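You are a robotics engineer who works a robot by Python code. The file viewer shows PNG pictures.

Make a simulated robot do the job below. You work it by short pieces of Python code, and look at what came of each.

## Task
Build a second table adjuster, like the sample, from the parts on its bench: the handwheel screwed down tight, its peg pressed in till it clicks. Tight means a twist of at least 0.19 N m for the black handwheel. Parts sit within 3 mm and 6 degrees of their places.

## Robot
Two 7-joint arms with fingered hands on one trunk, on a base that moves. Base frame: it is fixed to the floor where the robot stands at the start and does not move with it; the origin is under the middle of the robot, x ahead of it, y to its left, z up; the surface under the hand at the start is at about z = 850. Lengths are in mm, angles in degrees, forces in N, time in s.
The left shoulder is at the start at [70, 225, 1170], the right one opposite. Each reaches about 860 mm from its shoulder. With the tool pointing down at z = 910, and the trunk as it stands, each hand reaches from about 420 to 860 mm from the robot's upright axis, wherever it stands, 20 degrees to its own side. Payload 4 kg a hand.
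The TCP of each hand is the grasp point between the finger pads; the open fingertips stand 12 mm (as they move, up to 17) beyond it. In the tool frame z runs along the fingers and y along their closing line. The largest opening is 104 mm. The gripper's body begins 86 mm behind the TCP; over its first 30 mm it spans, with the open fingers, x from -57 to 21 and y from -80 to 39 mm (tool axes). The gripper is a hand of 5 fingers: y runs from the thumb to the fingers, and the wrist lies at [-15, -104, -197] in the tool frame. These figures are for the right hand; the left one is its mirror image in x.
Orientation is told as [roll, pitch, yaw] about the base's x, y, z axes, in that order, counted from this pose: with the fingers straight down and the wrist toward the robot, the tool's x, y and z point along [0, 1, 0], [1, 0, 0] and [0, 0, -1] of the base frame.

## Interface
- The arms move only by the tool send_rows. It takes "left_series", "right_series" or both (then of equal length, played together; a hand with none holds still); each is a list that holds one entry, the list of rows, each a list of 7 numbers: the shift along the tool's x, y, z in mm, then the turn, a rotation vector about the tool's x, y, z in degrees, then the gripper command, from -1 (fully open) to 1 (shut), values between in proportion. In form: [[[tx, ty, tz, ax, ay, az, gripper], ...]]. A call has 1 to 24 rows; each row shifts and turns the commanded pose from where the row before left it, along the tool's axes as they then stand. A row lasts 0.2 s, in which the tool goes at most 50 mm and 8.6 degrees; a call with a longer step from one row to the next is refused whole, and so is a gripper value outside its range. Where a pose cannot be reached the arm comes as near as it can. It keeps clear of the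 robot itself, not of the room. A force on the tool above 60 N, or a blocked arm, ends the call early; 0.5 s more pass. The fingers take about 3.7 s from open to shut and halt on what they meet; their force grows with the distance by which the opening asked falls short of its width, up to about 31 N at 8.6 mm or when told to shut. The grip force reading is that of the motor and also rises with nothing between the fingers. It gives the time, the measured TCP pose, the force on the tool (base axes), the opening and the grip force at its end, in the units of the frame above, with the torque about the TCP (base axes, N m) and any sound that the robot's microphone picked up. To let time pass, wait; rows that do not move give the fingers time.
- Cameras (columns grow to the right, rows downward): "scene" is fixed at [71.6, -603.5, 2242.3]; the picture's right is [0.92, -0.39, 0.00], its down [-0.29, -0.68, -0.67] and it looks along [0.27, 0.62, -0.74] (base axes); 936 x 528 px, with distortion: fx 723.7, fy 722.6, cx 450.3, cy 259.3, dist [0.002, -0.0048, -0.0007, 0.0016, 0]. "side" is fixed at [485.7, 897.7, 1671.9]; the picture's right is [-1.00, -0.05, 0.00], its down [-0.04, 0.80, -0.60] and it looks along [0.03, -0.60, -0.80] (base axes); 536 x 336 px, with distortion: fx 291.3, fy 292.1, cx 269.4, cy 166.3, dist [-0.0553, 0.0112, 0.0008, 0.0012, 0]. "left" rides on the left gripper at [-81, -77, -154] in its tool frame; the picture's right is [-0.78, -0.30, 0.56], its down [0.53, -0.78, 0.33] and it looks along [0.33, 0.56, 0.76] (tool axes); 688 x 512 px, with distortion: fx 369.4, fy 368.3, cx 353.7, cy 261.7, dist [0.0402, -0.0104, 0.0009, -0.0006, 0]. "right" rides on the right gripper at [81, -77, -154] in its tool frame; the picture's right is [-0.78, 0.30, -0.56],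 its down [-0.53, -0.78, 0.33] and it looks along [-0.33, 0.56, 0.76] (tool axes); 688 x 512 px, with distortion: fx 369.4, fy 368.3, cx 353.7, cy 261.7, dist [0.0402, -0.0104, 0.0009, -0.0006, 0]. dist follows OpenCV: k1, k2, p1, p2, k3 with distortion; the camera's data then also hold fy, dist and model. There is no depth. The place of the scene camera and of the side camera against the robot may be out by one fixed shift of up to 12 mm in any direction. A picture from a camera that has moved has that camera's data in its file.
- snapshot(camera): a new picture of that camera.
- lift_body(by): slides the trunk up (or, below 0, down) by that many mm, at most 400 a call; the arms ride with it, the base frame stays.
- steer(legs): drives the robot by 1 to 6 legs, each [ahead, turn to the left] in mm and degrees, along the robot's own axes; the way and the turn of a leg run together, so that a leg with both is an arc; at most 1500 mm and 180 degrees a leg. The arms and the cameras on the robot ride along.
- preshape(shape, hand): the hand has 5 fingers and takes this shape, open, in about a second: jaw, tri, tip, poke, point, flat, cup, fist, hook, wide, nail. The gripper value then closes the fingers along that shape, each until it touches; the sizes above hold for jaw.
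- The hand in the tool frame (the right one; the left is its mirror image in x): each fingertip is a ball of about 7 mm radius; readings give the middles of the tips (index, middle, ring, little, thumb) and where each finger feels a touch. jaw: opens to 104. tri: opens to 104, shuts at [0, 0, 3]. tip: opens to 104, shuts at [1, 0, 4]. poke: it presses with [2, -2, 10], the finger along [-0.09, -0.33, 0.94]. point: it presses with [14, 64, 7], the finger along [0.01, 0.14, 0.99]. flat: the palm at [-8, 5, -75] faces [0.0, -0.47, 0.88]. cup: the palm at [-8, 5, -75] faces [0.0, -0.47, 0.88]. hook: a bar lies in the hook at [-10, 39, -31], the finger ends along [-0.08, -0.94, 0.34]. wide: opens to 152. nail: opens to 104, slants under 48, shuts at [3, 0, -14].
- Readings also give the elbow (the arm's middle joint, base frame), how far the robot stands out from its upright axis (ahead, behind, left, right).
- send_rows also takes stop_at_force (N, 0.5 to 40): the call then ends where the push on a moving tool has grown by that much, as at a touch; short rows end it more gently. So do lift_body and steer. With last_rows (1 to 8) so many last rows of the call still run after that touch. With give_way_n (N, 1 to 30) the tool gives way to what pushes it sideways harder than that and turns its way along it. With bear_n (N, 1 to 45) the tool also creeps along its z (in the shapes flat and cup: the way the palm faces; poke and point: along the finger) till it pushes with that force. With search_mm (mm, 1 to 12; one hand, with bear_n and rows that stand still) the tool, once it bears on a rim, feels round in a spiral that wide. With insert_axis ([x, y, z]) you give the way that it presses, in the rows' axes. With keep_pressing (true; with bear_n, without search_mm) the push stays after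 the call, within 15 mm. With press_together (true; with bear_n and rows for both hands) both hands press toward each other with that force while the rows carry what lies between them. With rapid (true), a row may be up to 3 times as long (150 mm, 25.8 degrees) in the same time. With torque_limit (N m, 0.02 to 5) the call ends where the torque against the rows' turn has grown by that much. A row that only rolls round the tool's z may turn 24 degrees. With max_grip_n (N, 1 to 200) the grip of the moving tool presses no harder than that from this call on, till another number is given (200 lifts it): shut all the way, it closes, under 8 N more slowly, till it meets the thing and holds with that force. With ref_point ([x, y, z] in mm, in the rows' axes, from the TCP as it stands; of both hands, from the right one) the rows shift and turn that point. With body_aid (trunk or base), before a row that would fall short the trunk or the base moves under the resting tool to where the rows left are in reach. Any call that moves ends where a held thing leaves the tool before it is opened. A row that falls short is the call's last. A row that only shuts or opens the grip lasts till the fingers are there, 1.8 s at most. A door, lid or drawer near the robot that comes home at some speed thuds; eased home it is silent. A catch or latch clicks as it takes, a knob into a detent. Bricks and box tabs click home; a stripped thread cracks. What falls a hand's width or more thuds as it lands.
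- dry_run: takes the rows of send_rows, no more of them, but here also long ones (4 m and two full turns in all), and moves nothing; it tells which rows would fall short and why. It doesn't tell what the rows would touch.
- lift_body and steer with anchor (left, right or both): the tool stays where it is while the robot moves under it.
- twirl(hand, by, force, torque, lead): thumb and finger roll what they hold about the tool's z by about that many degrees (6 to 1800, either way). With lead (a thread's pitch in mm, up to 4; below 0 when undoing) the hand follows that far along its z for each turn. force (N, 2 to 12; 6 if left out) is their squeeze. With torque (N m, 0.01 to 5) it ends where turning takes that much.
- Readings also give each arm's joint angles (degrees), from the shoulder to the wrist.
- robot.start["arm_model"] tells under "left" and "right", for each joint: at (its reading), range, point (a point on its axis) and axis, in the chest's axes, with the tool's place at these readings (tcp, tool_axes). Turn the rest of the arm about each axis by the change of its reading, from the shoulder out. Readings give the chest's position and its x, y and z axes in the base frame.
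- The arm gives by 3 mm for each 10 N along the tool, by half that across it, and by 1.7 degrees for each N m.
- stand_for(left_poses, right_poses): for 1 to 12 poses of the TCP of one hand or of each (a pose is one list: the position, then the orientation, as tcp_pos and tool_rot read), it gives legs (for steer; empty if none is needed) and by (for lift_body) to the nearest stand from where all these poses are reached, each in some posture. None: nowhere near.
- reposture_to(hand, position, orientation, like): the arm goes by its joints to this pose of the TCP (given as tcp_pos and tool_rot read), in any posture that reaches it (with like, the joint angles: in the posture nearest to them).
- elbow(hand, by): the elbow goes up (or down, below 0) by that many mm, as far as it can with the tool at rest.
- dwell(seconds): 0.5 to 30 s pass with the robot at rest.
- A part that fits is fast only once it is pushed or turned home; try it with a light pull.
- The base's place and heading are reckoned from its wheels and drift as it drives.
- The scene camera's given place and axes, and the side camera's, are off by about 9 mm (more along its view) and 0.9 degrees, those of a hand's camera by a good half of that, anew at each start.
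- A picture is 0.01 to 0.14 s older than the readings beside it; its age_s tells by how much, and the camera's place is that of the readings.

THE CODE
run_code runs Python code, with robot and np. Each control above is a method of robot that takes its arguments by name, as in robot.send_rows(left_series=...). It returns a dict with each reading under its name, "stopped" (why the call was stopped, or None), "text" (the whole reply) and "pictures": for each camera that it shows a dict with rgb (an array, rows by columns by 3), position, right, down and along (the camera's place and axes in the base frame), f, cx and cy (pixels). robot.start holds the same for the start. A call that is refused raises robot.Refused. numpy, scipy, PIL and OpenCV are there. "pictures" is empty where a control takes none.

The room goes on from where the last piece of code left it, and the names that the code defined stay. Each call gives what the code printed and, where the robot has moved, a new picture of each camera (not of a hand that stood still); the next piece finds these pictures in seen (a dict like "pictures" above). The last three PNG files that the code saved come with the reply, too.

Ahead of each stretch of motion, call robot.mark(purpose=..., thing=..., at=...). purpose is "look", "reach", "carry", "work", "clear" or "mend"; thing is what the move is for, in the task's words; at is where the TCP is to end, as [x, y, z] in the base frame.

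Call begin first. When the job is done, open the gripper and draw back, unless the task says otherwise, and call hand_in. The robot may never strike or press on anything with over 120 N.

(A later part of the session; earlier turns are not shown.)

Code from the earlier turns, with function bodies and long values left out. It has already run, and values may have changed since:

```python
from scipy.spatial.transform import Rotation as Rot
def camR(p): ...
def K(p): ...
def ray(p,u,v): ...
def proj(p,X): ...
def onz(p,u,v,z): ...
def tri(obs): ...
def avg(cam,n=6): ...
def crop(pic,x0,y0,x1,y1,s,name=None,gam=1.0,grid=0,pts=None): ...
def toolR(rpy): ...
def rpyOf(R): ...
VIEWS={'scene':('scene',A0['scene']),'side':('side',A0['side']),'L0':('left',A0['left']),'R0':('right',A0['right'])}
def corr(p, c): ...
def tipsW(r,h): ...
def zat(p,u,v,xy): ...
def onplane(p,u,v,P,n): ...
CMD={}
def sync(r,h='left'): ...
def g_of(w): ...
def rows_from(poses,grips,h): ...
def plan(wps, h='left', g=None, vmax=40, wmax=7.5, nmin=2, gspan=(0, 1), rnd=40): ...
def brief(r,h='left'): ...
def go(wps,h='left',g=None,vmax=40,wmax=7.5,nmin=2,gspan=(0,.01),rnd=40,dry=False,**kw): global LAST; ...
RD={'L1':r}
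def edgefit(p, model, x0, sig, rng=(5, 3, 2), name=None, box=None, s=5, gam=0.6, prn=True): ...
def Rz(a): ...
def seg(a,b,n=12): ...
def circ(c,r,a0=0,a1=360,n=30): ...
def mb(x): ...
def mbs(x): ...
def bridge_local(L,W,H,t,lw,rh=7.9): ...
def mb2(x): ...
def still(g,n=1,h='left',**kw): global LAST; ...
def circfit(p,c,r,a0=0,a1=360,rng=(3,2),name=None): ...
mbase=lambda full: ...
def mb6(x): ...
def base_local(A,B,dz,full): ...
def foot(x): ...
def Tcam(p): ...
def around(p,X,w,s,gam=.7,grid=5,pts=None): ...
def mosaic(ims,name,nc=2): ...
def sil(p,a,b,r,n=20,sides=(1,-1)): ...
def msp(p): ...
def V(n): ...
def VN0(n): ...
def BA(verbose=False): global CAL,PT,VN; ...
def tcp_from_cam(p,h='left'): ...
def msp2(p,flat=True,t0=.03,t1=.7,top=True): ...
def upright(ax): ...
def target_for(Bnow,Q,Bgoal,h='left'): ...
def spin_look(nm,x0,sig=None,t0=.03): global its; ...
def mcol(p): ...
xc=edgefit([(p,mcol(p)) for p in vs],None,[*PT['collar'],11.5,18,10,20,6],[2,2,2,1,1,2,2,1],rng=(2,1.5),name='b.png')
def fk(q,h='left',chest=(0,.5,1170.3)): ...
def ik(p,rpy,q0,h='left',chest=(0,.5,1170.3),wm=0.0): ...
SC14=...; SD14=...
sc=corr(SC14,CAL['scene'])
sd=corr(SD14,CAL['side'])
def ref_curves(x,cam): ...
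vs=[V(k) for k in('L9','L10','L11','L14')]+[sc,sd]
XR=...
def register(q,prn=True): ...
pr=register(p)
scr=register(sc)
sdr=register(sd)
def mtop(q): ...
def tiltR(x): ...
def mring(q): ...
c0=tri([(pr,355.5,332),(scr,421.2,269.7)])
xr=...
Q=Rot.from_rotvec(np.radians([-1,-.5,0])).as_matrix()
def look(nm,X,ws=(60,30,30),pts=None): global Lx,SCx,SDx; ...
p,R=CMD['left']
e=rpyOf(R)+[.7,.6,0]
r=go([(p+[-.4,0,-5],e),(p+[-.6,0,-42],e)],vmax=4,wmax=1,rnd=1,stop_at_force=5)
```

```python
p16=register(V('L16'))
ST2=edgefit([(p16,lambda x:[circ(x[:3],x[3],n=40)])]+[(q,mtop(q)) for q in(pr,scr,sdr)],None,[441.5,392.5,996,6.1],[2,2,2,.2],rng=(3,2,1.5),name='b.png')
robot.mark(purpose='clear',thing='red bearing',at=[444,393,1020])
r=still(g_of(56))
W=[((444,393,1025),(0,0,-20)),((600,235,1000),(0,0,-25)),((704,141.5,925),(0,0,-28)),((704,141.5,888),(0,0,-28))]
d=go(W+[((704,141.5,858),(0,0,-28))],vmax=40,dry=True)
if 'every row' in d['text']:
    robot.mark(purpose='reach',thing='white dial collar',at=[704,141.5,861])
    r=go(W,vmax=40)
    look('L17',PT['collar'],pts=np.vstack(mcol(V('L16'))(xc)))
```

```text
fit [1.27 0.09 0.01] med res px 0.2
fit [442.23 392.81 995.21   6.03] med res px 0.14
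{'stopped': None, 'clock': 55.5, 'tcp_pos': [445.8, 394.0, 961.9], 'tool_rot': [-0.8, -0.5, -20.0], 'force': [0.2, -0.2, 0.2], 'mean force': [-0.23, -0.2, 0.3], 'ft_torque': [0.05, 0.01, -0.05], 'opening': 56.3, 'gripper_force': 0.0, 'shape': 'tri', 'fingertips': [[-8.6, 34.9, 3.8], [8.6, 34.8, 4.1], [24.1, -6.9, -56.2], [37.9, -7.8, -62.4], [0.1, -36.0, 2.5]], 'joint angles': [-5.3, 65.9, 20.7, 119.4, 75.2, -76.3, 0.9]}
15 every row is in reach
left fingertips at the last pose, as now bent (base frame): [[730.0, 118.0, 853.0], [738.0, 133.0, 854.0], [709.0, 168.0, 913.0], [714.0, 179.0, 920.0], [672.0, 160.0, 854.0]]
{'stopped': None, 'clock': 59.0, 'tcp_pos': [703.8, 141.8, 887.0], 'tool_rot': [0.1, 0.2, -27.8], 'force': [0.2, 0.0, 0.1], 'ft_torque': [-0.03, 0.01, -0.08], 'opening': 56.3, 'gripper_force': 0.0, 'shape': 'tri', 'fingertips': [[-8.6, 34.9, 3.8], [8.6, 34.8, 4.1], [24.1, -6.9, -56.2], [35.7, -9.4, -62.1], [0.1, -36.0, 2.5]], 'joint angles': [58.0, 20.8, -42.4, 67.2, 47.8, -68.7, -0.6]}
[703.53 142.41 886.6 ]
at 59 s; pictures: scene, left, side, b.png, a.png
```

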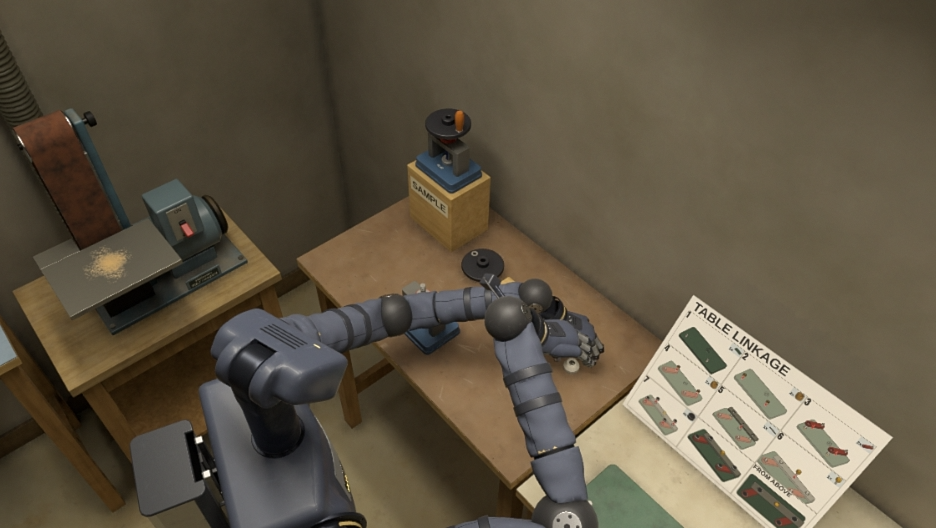

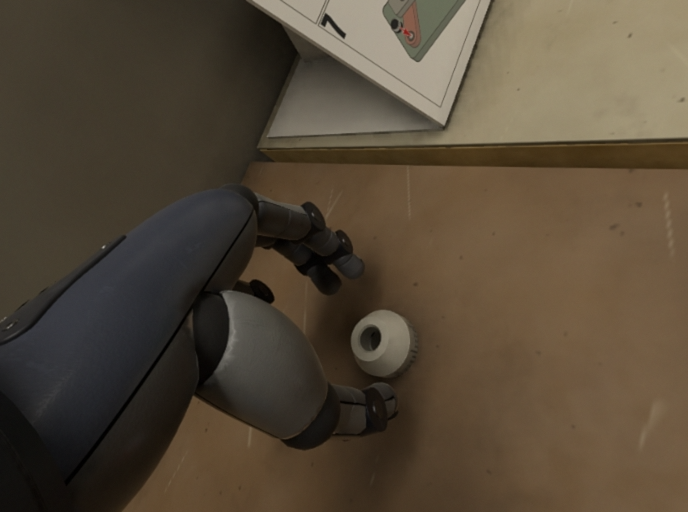

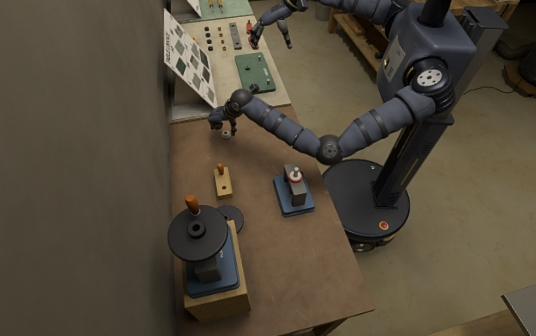

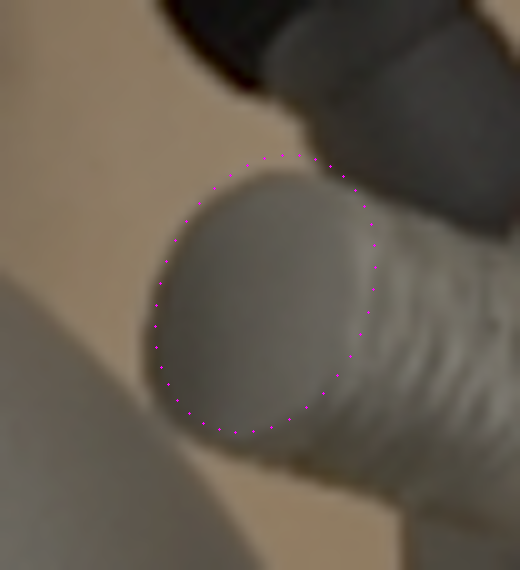

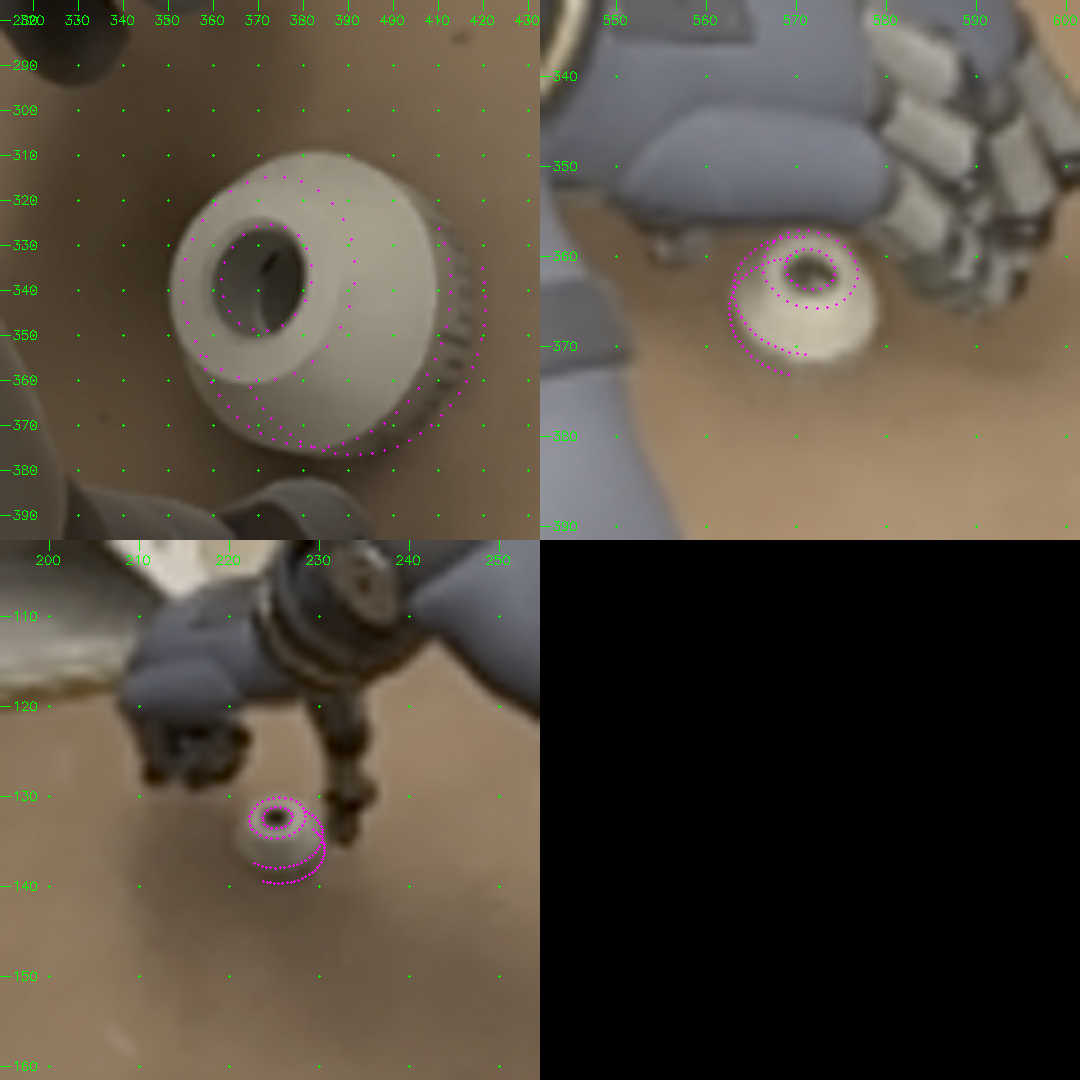

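```python
def segd(a,b,P):
    t=np.clip(np.dot(P-a,b-a)/np.dot(b-a,b-a),0,1); return np.linalg.norm(a+t*(b-a)-P)
def clear(q,P):
    pts=fk(q)[2]; P=np.array(P,float); return [round(segd(pts[i],pts[j],P)) for i,j in((1,3),(3,5))]
print(r['left_elbow'],clear(r['left_joint angles'],[441,392,996]),clear(r['left_joint angles'],[438,331,948]))
p=V('L17'); x17=edgefit(p,mcol(p),xc,[3,3,.1,.3,.3,.5,.5,.3],rng=(3,2))
tc,Rt=tcp_from_cam(Lx); d=x17[:3]+Rt[:,1]*2.8-tc; print(d)
t=CMD['left'][0]+[d[0],d[1],860.3-886.8]
r=go([(t,(0,0,-28))],g=g_of(48),vmax=5,stop_at_force=4)
r=still(1,max_grip_n=8)
look('L18',PT['collar'])
```

```text
[344.0, 330.1, 1012.7] [118, 103] [117, 96]
fit [702.76 144.49 870.43  11.82  18.1   11.72  21.63   6.03] med res px 0.18
[  1.71   0.77 -16.18]
{'stopped': None, 'clock': 60.9, 'tcp_pos': [704.9, 143.3, 863.1], 'tool_rot': [0.1, 0.0, -27.9], 'force': [0.7, -0.1, 2.1], 'ft_torque': [-0.02, 0.0, 0.04], 'opening': 47.5, 'gripper_force': 0.0, 'shape': 'tri', 'fingertips': [[-9.6, 31.3, 4.0], [8.5, 30.9, 2.7], [24.9, -7.7, -55.2], [36.5, -7.7, -61.5], [0.2, -31.6, 3.6]], 'touch': [[-13.0, 32.9, 11.6], None, None, None, [-4.6, -36.5, 12.4]], 'joint angles': [56.2, 20.2, -42.6, 65.0, 47.2, -65.5, -1.9]}
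{'stopped': None, 'clock': 62.5, 'tcp_pos': [704.9, 143.3, 863.2], 'tool_rot': [0.1, 0.1, -27.9], 'force': [-0.7, 0.2, 2.1], 'mean force': [-0.52, 0.24, 2.68], 'ft_torque': [0.0, 0.02, -0.02], 'opening': 28.4, 'gripper_force': 8.0, 'shape': 'tri', 'fingertips': [[-9.1, 19.8, 4.3], [8.9, 20.1, 3.9], [24.3, -6.8, -59.8], [36.1, -8.0, -65.6], [-0.1, -24.2, 2.6]], 'touch': [[-7.5, 16.9, 6.3], [6.3, 14.2, 3.7], None, None, [0.1, -19.0, 3.6]], 'joint angles': [56.3, 20.2, -42.6, 64.9, 47.3, -65.6, -1.9]}
[705.08 141.77 860.2 ]
at 63 s; pictures: scene, left, side, a.png
```

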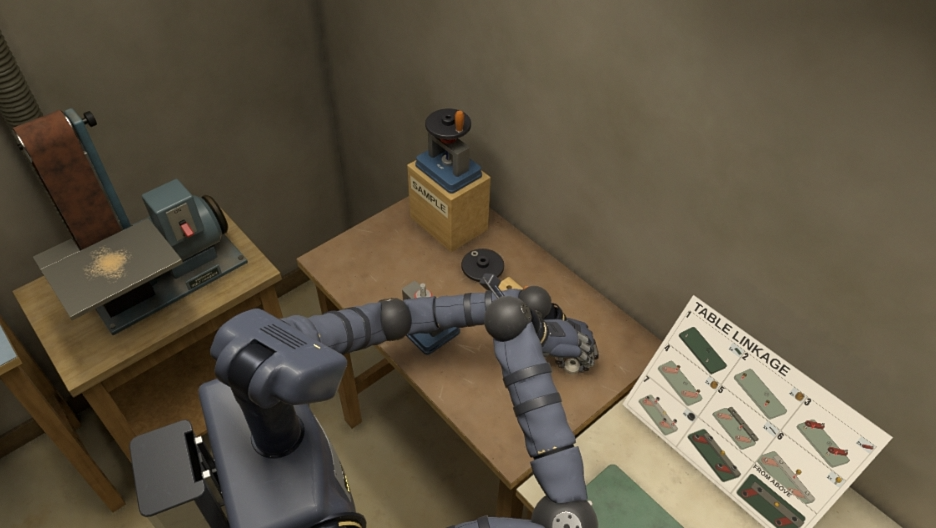

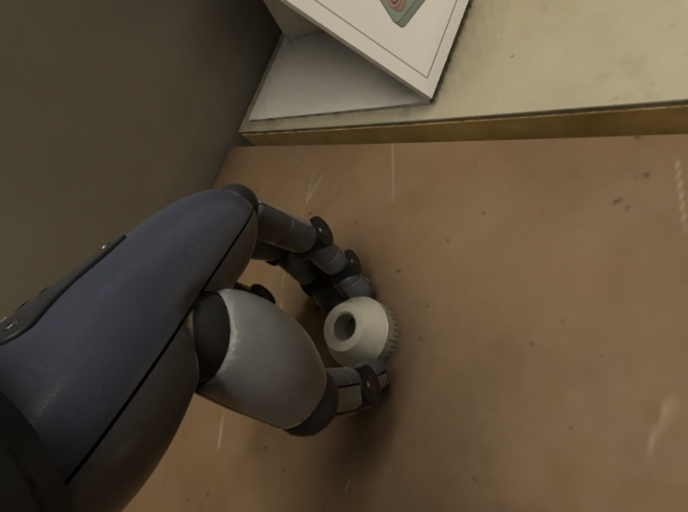

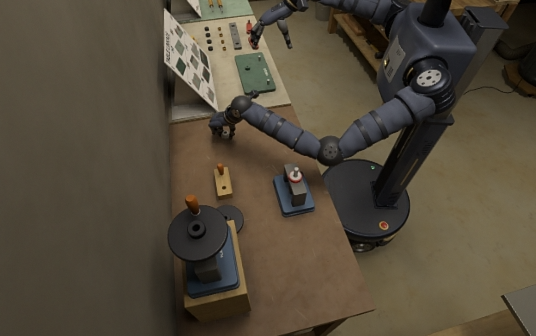

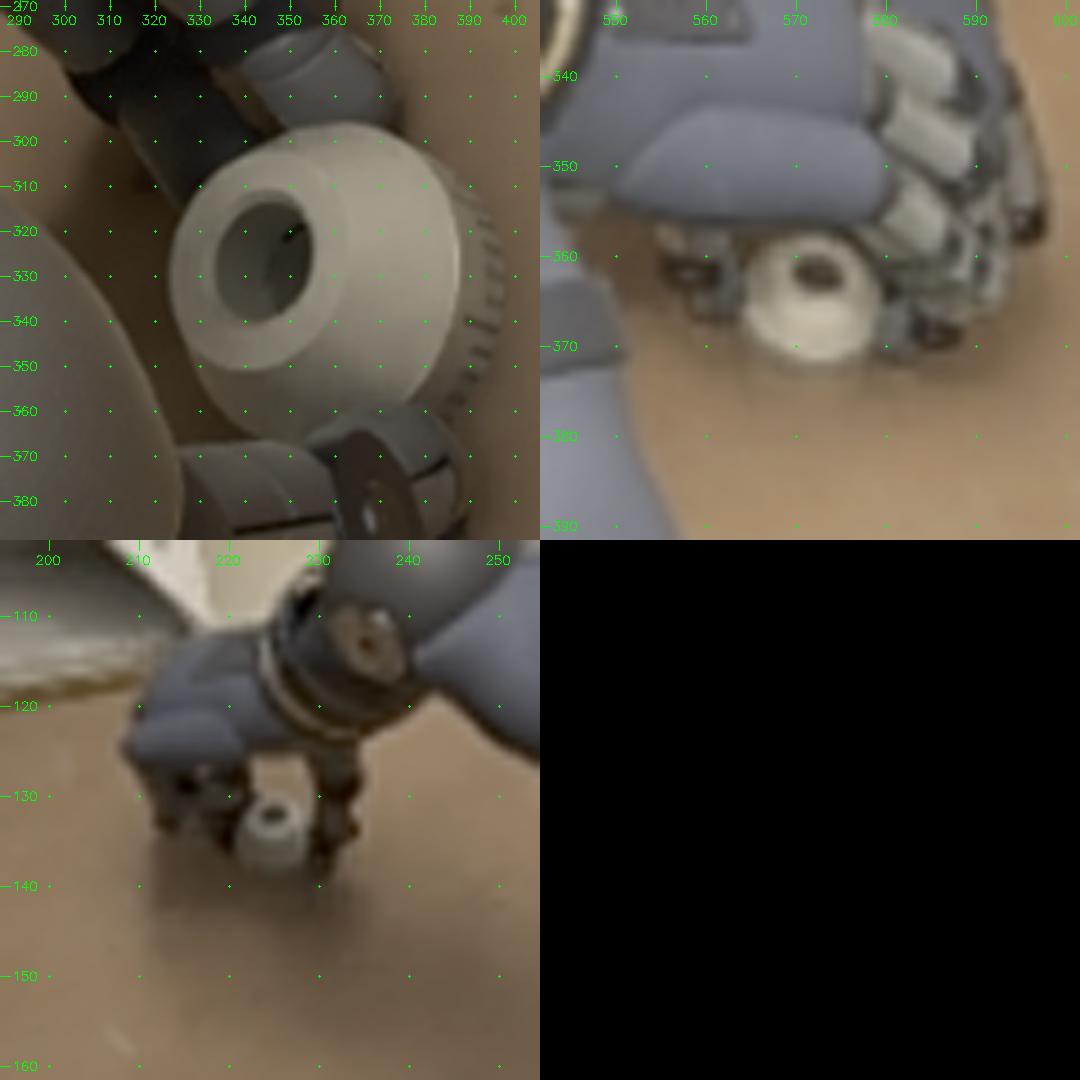

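```python
p=CMD['left'][0]
W=[((p[0],p[1],935),(0,0,-28)),((600,235,1025),(0,0,-25)),((444.5,392.5,1055),(0,0,-20))]
d=go(W,vmax=36,dry=True)
if 'every row' in d['text']:
    robot.mark(purpose='carry',thing='white dial collar',at=[444.5,392.5,974])
    r=go(W,vmax=36)
    look('L19',[442,392.5,1030])
    pr=register(V('L19')); scr=register(SCx); sdr=register(SDx)
    ST=edgefit([(q,mtop(q)) for q in(pr,scr,sdr)],None,ST2,[2,2,1,.2],rng=(2.5,1.5),name='b.png')
    def mcol6(q):
        az=np.degrees(np.arctan2(*(q['position']-[441,392,0])[[1,0]]))
        return lambda x:[c@tiltR(x).T+x[:3] for c in [circ((0,0,0),11.85,n=30),circ((0,0,-11.72),18.1,az-20,az+130,30),circ((0,0,-21.6),18.1,az-20,az+60,12),circ((0,0,0),x[5],n=20)]]
    tc,Rt=tcp_from_cam(pr); c0=tcp_from_cam(Lx)[0]+Rt@[0,-2.5,-9.5]
    xr=edgefit([(q,mcol6(q)) for q in(pr,scr)],None,[*c0,0,0,6.3],[2,2,2,3,3,.4],rng=(4,2.5,1.5),name='c.png')
```

```text
15 every row is in reach
left fingertips at the last pose, as now bent (base frame): [[460.0, 377.0, 1051.0], [466.0, 394.0, 1051.0], [446.0, 417.0, 1115.0], [449.0, 429.0, 1122.0], [421.0, 400.0, 1052.0]]
{'stopped': None, 'clock': 66.0, 'tcp_pos': [443.6, 391.3, 1055.3], 'tool_rot': [0.3, 0.2, -19.9], 'force': [0.1, -0.3, 0.0], 'ft_torque': [-0.01, 0.0, -0.04], 'opening': 27.7, 'gripper_force': 8.3, 'shape': 'tri', 'fingertips': [[-9.1, 19.8, 4.3], [8.9, 20.1, 3.9], [25.2, -4.9, -65.9], [37.5, -5.8, -71.5], [0.0, -24.5, 3.3]], 'touch': [[-6.1, 15.1, 4.5], [6.9, 15.3, 3.9], None, None, [1.6, -18.3, 2.8]], 'joint angles': [11.4, 76.0, 15.3, 118.0, 85.0, -83.6, 6.5]}
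[ 443.84  391.65 1053.52]
fit [-0.41  0.16 -0.19] med res px 0.13
fit [-0.38 -0.54  0.22] med res px 0.1
fit [-0.71  0.13  0.14] med res px 0.15
fit [442.47 393.86 994.97   6.12] med res px 0.23
fit [ 444.04  392.48 1061.92   -0.24   -0.19    5.89] med res px 0.1
at 66 s; pictures: scene, left, side, a.png, b.png, c.png
```

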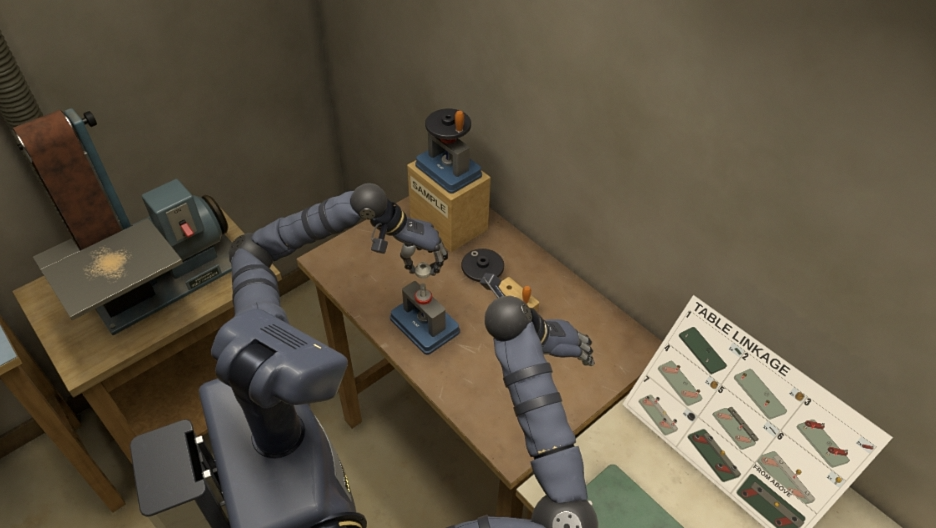

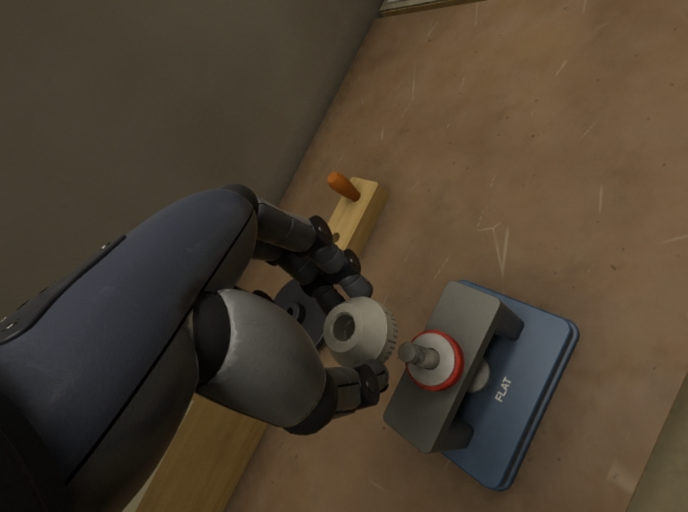

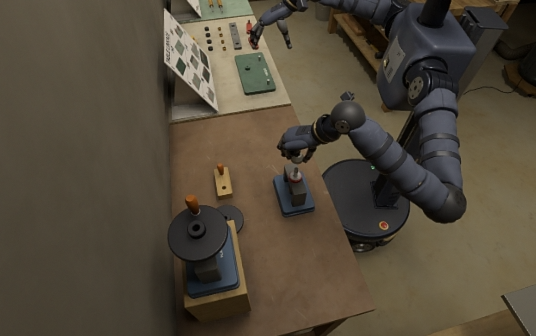

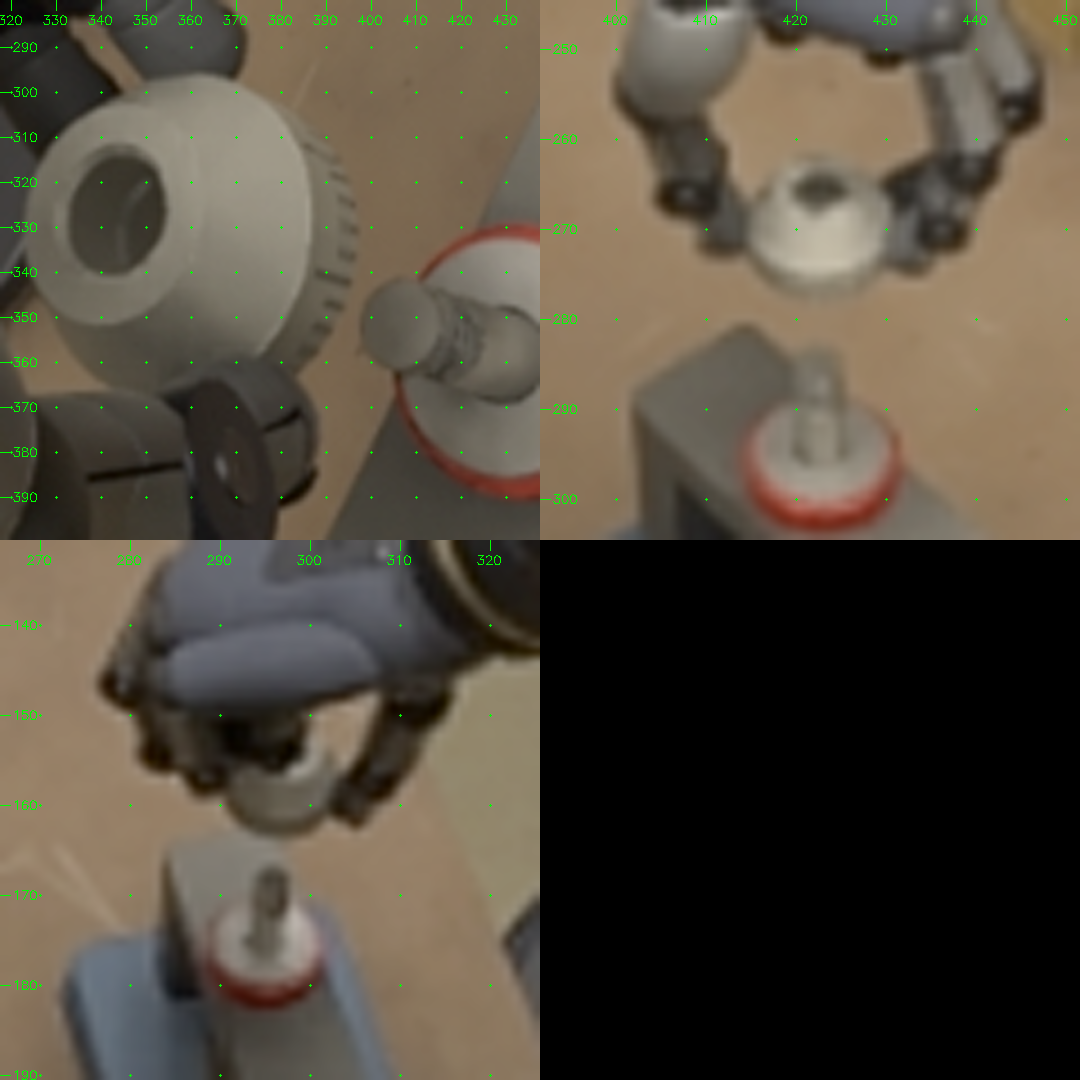

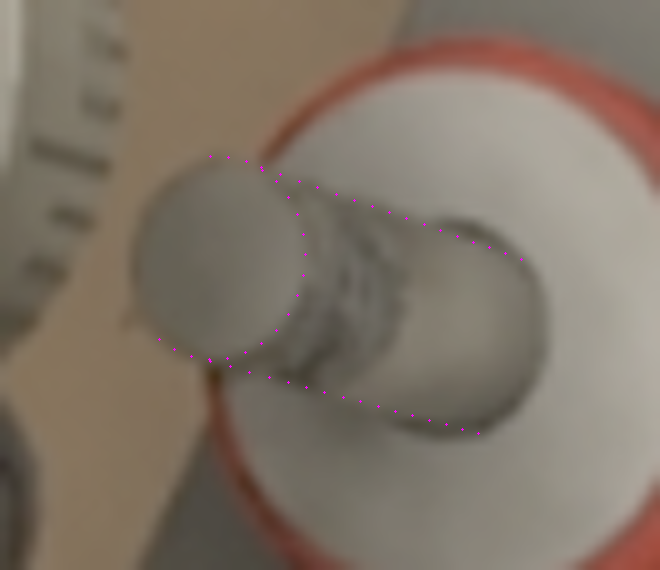

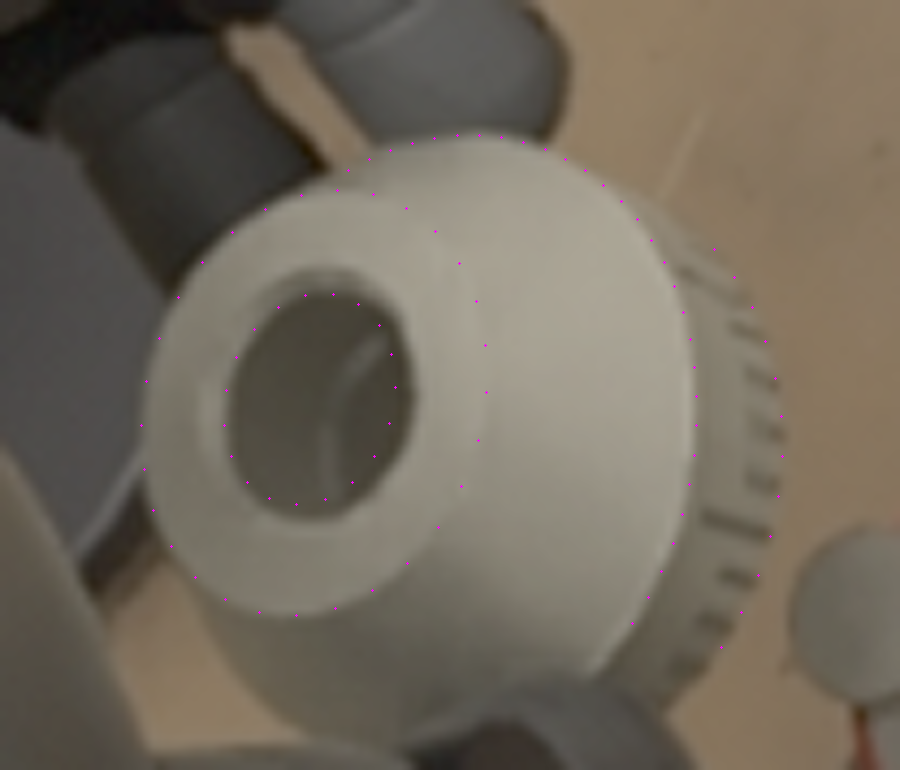

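```python
Q=np.eye(3)
r=go([target_for(xr[:3],Q,[442.3,393.6,1022])],vmax=18)
r=go([target_for(xr[:3],Q,[442.3,393.6,1008]),target_for(xr[:3],Q,[441.6,393.1,977])],vmax=4,rnd=1,stop_at_force=5)
look('L20',r['left_tcp_pos'])
```

```text
{'stopped': None, 'clock': 67.3, 'tcp_pos': [442.8, 394.0, 1016.7], 'tool_rot': [0.3, 0.3, -19.8], 'force': [-1.1, 0.5, 0.1], 'ft_torque': [-0.01, -0.01, -0.01], 'opening': 27.7, 'gripper_force': 8.0, 'shape': 'tri', 'fingertips': [[-9.1, 19.8, 4.3], [8.9, 20.1, 3.9], [25.2, -4.9, -65.9], [37.5, -5.8, -71.5], [0.0, -24.5, 3.3]], 'touch': [[-6.4, 14.3, 3.7], [6.8, 15.6, 4.1], None, None, [1.0, -17.9, 3.3]], 'joint angles': [4.2, 69.8, 19.4, 119.7, 79.3, -83.4, 4.3]}
{'stopped': "stopped in row 13 (left hand): the force on the tool changed by as much as was asked; the commanded pose now lies on the row's line, as far along as the tool got", 'clock': 70.5, 'tcp_pos': [442.4, 393.9, 976.9], 'tool_rot': [0.6, 0.1, -19.8], 'force': [0.6, 0.7, 1.8], 'ft_torque': [-0.01, 0.01, 0.05], 'opening': 27.1, 'gripper_force': 7.6, 'shape': 'tri', 'fingertips': [[-9.1, 19.8, 4.3], [7.9, 20.2, 3.8], [25.2, -4.9, -65.9], [37.5, -5.8, -71.5], [0.0, -24.5, 3.3]], 'touch': [[-5.8, 16.0, 4.0], [6.0, 15.6, 3.4], None, None, [0.7, -18.2, 4.1]], 'joint angles': [-1.6, 64.9, 20.8, 120.6, 74.1, -81.2, 1.8]}
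[440.49 394.06 976.  ]
at 70 s; pictures: scene, left, side, a.png
```

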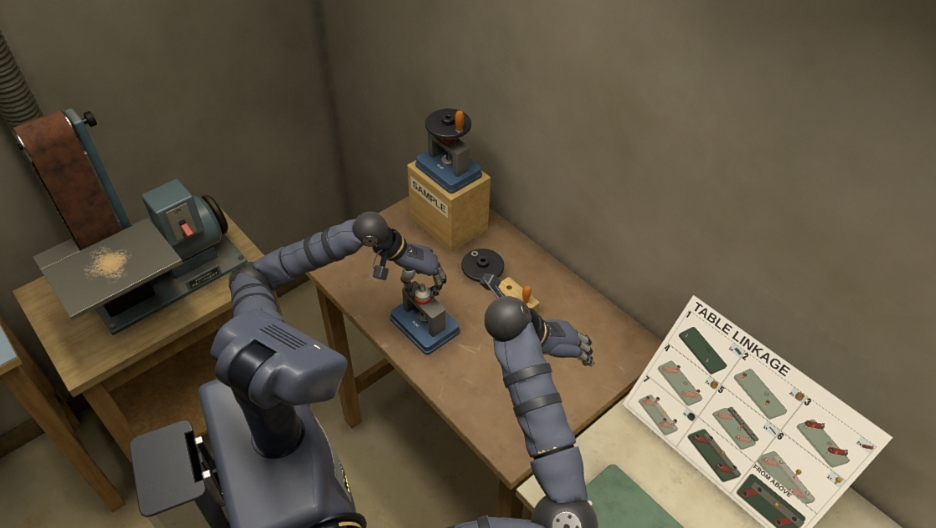

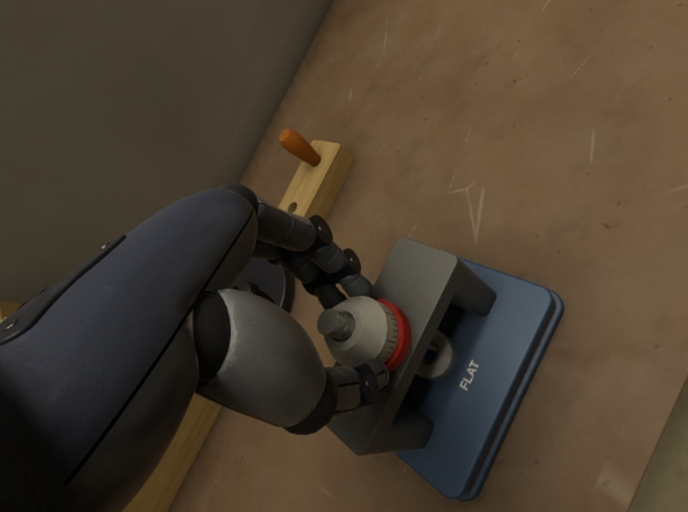

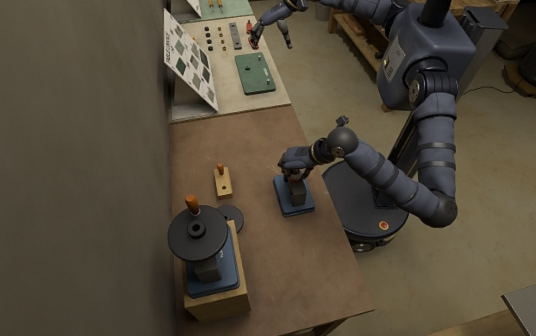

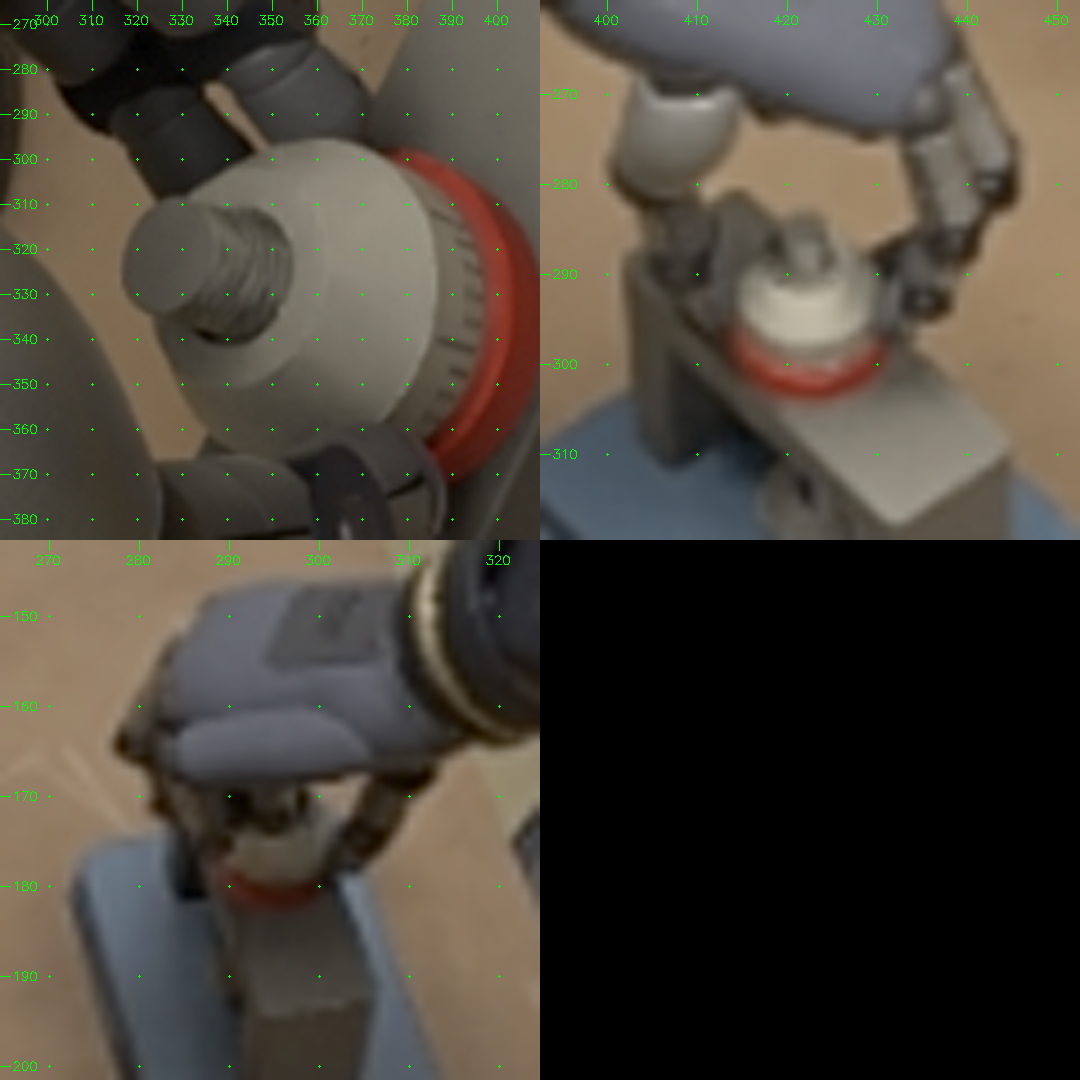

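```python
def mwheel(q,six=False):
    def m(x):
        c=x[:3]; az=np.degrees(np.arctan2(*(q['position']-c)[[1,0]])); rh,hh,rw,tw=x[5:9]
        cs=[circ((0,0,0),x[9],n=20),circ((0,0,-hh),rh,az-80,az+80,20),circ((0,0,-1),rh,az+110,az+250,16),circ((0,0,-hh-1),rw,az+100,az+260,40),circ((0,0,-hh-tw+1),rw,az-70,az+70,40)]
        return [k@tiltR(x).T+c for k in cs]
    return m
vs=[V(k) for k in('L5','L6','L4','L0')]+[V('scene')]
xw=edgefit([(q,mwheel(q)) for q in vs],None,[*PT['hub'],0,0,14,16,50,13,6],[2,2,2,.01,.01,1,2,3,2,1],rng=(3,2,1.5),name='b.png')
robot.mark(purpose='clear',thing='white dial collar',at=[442,394,1025])
r=still(g_of(52))
hx,hy=xw[0]+2.5,xw[1]+.8
W=[((442,394,1030),(0,0,-18)),((590,465,1000),(0,0,12)),((hx,hy,935),(0,0,18)),((hx,hy,895),(0,0,18))]
d=go(W+[((hx,hy,872),(0,0,18))],vmax=36,dry=True)
if 'every row' in d['text']:
    robot.mark(purpose='reach',thing='handwheel',at=[hx,hy,875])
    r=go(W,vmax=36)
    print(r['left_elbow'])
    look('L21',xw[:3],ws=(110,30,30),pts=np.vstack(mwheel(V('L5'))(xw)))
```

```text
fit [647.9  503.76 878.47  -0.     0.    15.48  13.    53.54  16.96   5.76] med res px 0.19
{'stopped': None, 'clock': 72.2, 'tcp_pos': [440.9, 393.9, 976.2], 'tool_rot': [0.0, 0.2, -19.8], 'force': [-0.2, 0.4, -1.1], 'mean force': [0.19, -0.02, 0.38], 'ft_torque': [-0.01, -0.01, 0.01], 'opening': 51.5, 'gripper_force': 0.0, 'shape': 'tri', 'fingertips': [[-9.1, 31.7, 3.7], [7.0, 33.2, 3.7], [25.5, -7.2, -55.8], [37.2, -7.6, -63.4], [0.3, -34.1, 2.8]], 'joint angles': [-1.7, 64.7, 21.0, 120.4, 74.5, -81.3, 1.6]}
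12 every row is in reach
left fingertips at the last pose, as now bent (base frame): [[682.0, 505.0, 865.0], [678.0, 521.0, 865.0], [635.0, 526.0, 925.0], [631.0, 537.0, 932.0], [616.0, 493.0, 866.0]]
{'stopped': None, 'clock': 75.1, 'tcp_pos': [649.2, 504.2, 892.9], 'tool_rot': [-0.1, 0.4, 17.8], 'force': [-0.1, -0.6, -1.2], 'ft_torque': [0.0, 0.02, -0.03], 'opening': 51.5, 'gripper_force': 0.0, 'shape': 'tri', 'fingertips': [[-9.1, 31.7, 3.7], [7.0, 33.2, 3.7], [25.1, -7.4, -54.6], [35.8, -8.1, -61.6], [0.3, -34.1, 2.8]], 'joint angles': [45.9, 49.2, -24.8, 69.7, 42.6, -69.1, 18.1]}
[237.4, 467.6, 1025.8]
[648.43 502.79 891.07]
at 75 s; pictures: scene, left, side, b.png, a.png
```

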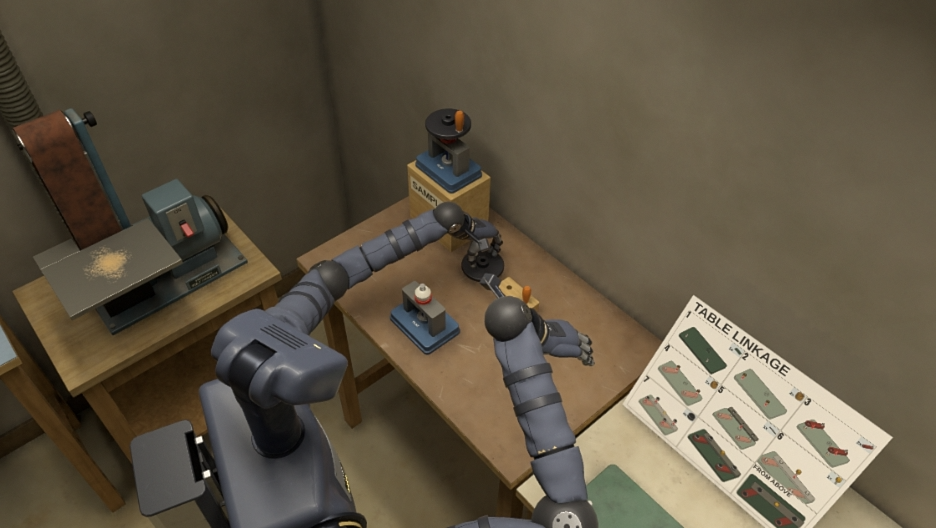

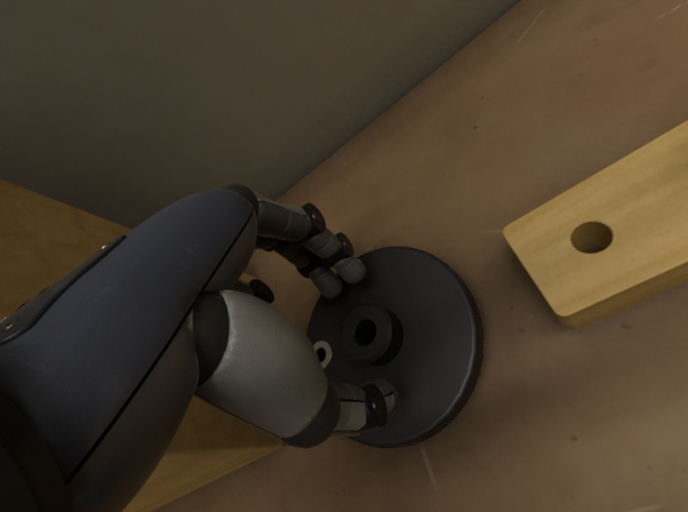

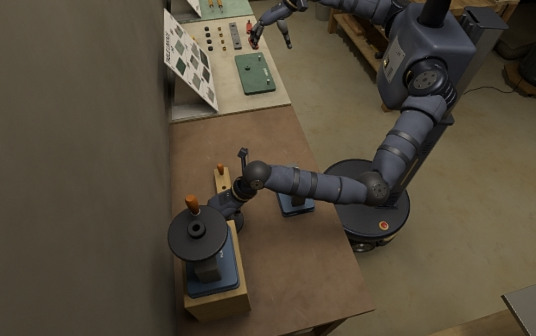

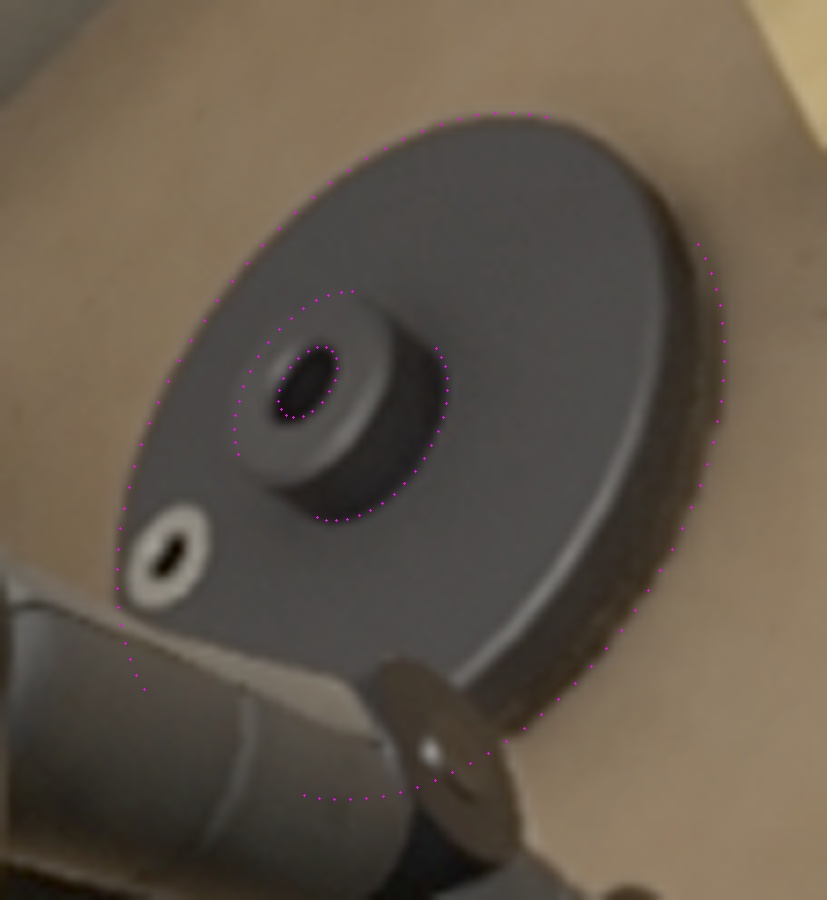

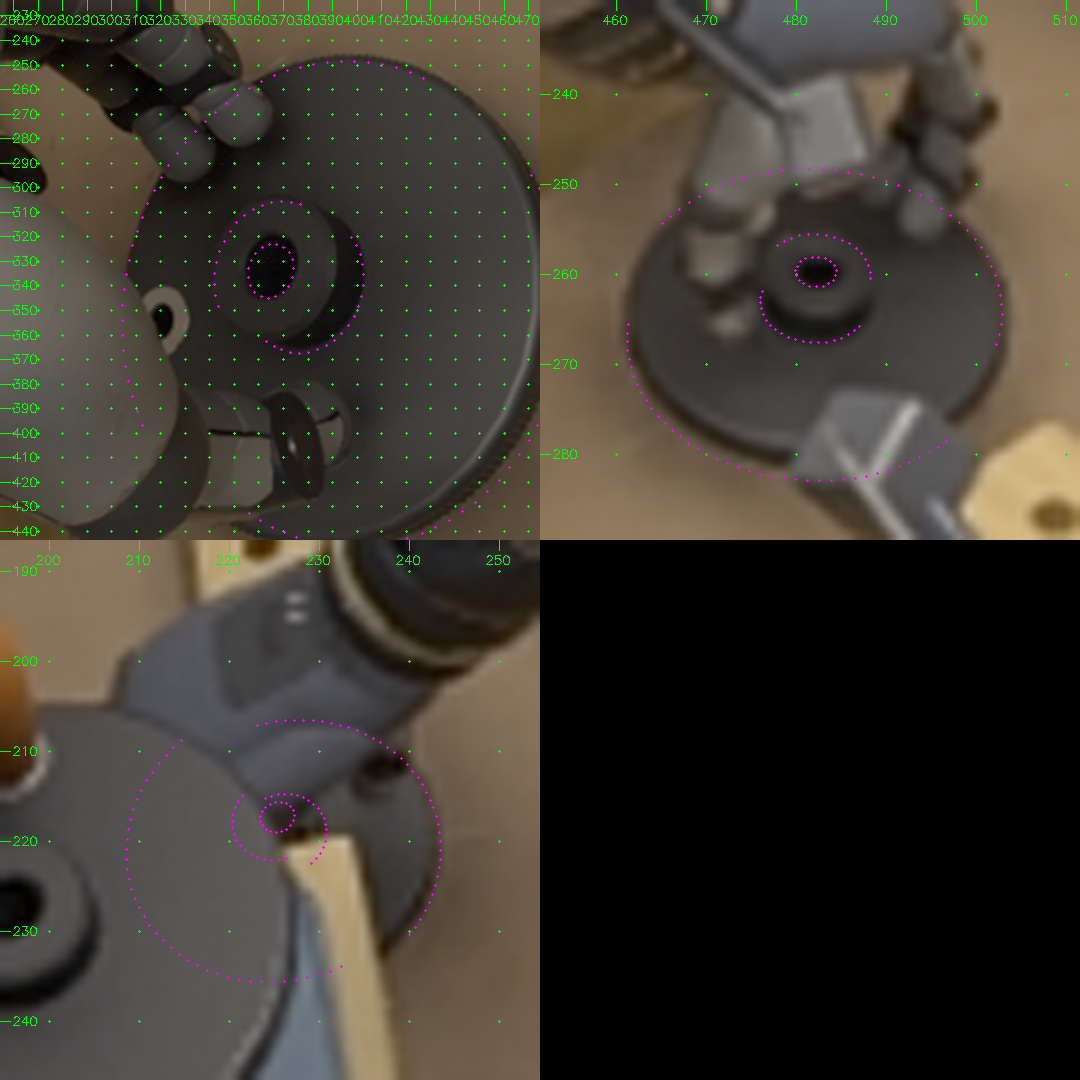

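```python
p=V('L21'); x21=edgefit(p,mwheel(p),xw,[3,3,.1,.01,.01,.3,.5,.3,2,.3],rng=(3,2),name='b.png',gam=.45)
tc,Rt=tcp_from_cam(Lx); d=x21[:3]+Rt[:,1]*1.5-tc; print(d)
t=CMD['left'][0]+[d[0],d[1],876.3-891.5]
r=go([(t,(0,0,18))],g=g_of(42),vmax=5,stop_at_force=4)
r=still(1,max_grip_n=20)
look('L22',xw[:3],ws=(110,30,30))
```

```text
fit [648.99 503.7  878.47  -0.     0.    15.28  14.18  54.66   8.38   6.6 ] med res px 0.19
[  1.99   1.36 -12.61]
{'stopped': None, 'clock': 77.0, 'tcp_pos': [650.5, 506.5, 876.2], 'tool_rot': [-0.2, 0.2, 17.7], 'force': [0.0, -0.6, 3.7], 'ft_torque': [-0.02, -0.09, 0.03], 'opening': 43.0, 'gripper_force': 0.1, 'shape': 'tri', 'fingertips': [[-9.0, 28.5, 4.2], [9.4, 29.1, 3.8], [25.1, -7.4, -54.6], [36.7, -8.2, -62.5], [-0.4, -29.8, 2.5]], 'touch': [[-12.6, 29.4, 12.1], None, None, None, [-4.1, -33.0, 12.4]], 'joint angles': [45.1, 48.4, -24.9, 68.0, 42.2, -66.9, 17.6]}
{'stopped': None, 'clock': 79.1, 'tcp_pos': [650.1, 506.2, 876.0], 'tool_rot': [-0.2, 0.3, 17.7], 'force': [0.5, -0.2, 2.9], 'mean force': [0.81, 0.43, 3.5], 'ft_torque': [0.01, 0.03, 0.02], 'opening': 24.4, 'gripper_force': 20.0, 'shape': 'tri', 'fingertips': [[-8.8, 16.6, 3.2], [10.1, 17.1, 2.2], [24.9, -7.1, -60.0], [34.5, -8.6, -65.9], [0.3, -20.4, 2.0]], 'touch': [[-6.8, 13.0, 3.8], [6.5, 13.8, 2.9], None, None, [0.8, -16.9, 3.0]], 'joint angles': [45.1, 48.4, -24.9, 67.9, 42.2, -67.0, 17.5]}
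[649.8  505.11 875.71]
at 79 s; pictures: scene, left, side, b.png, a.png
```

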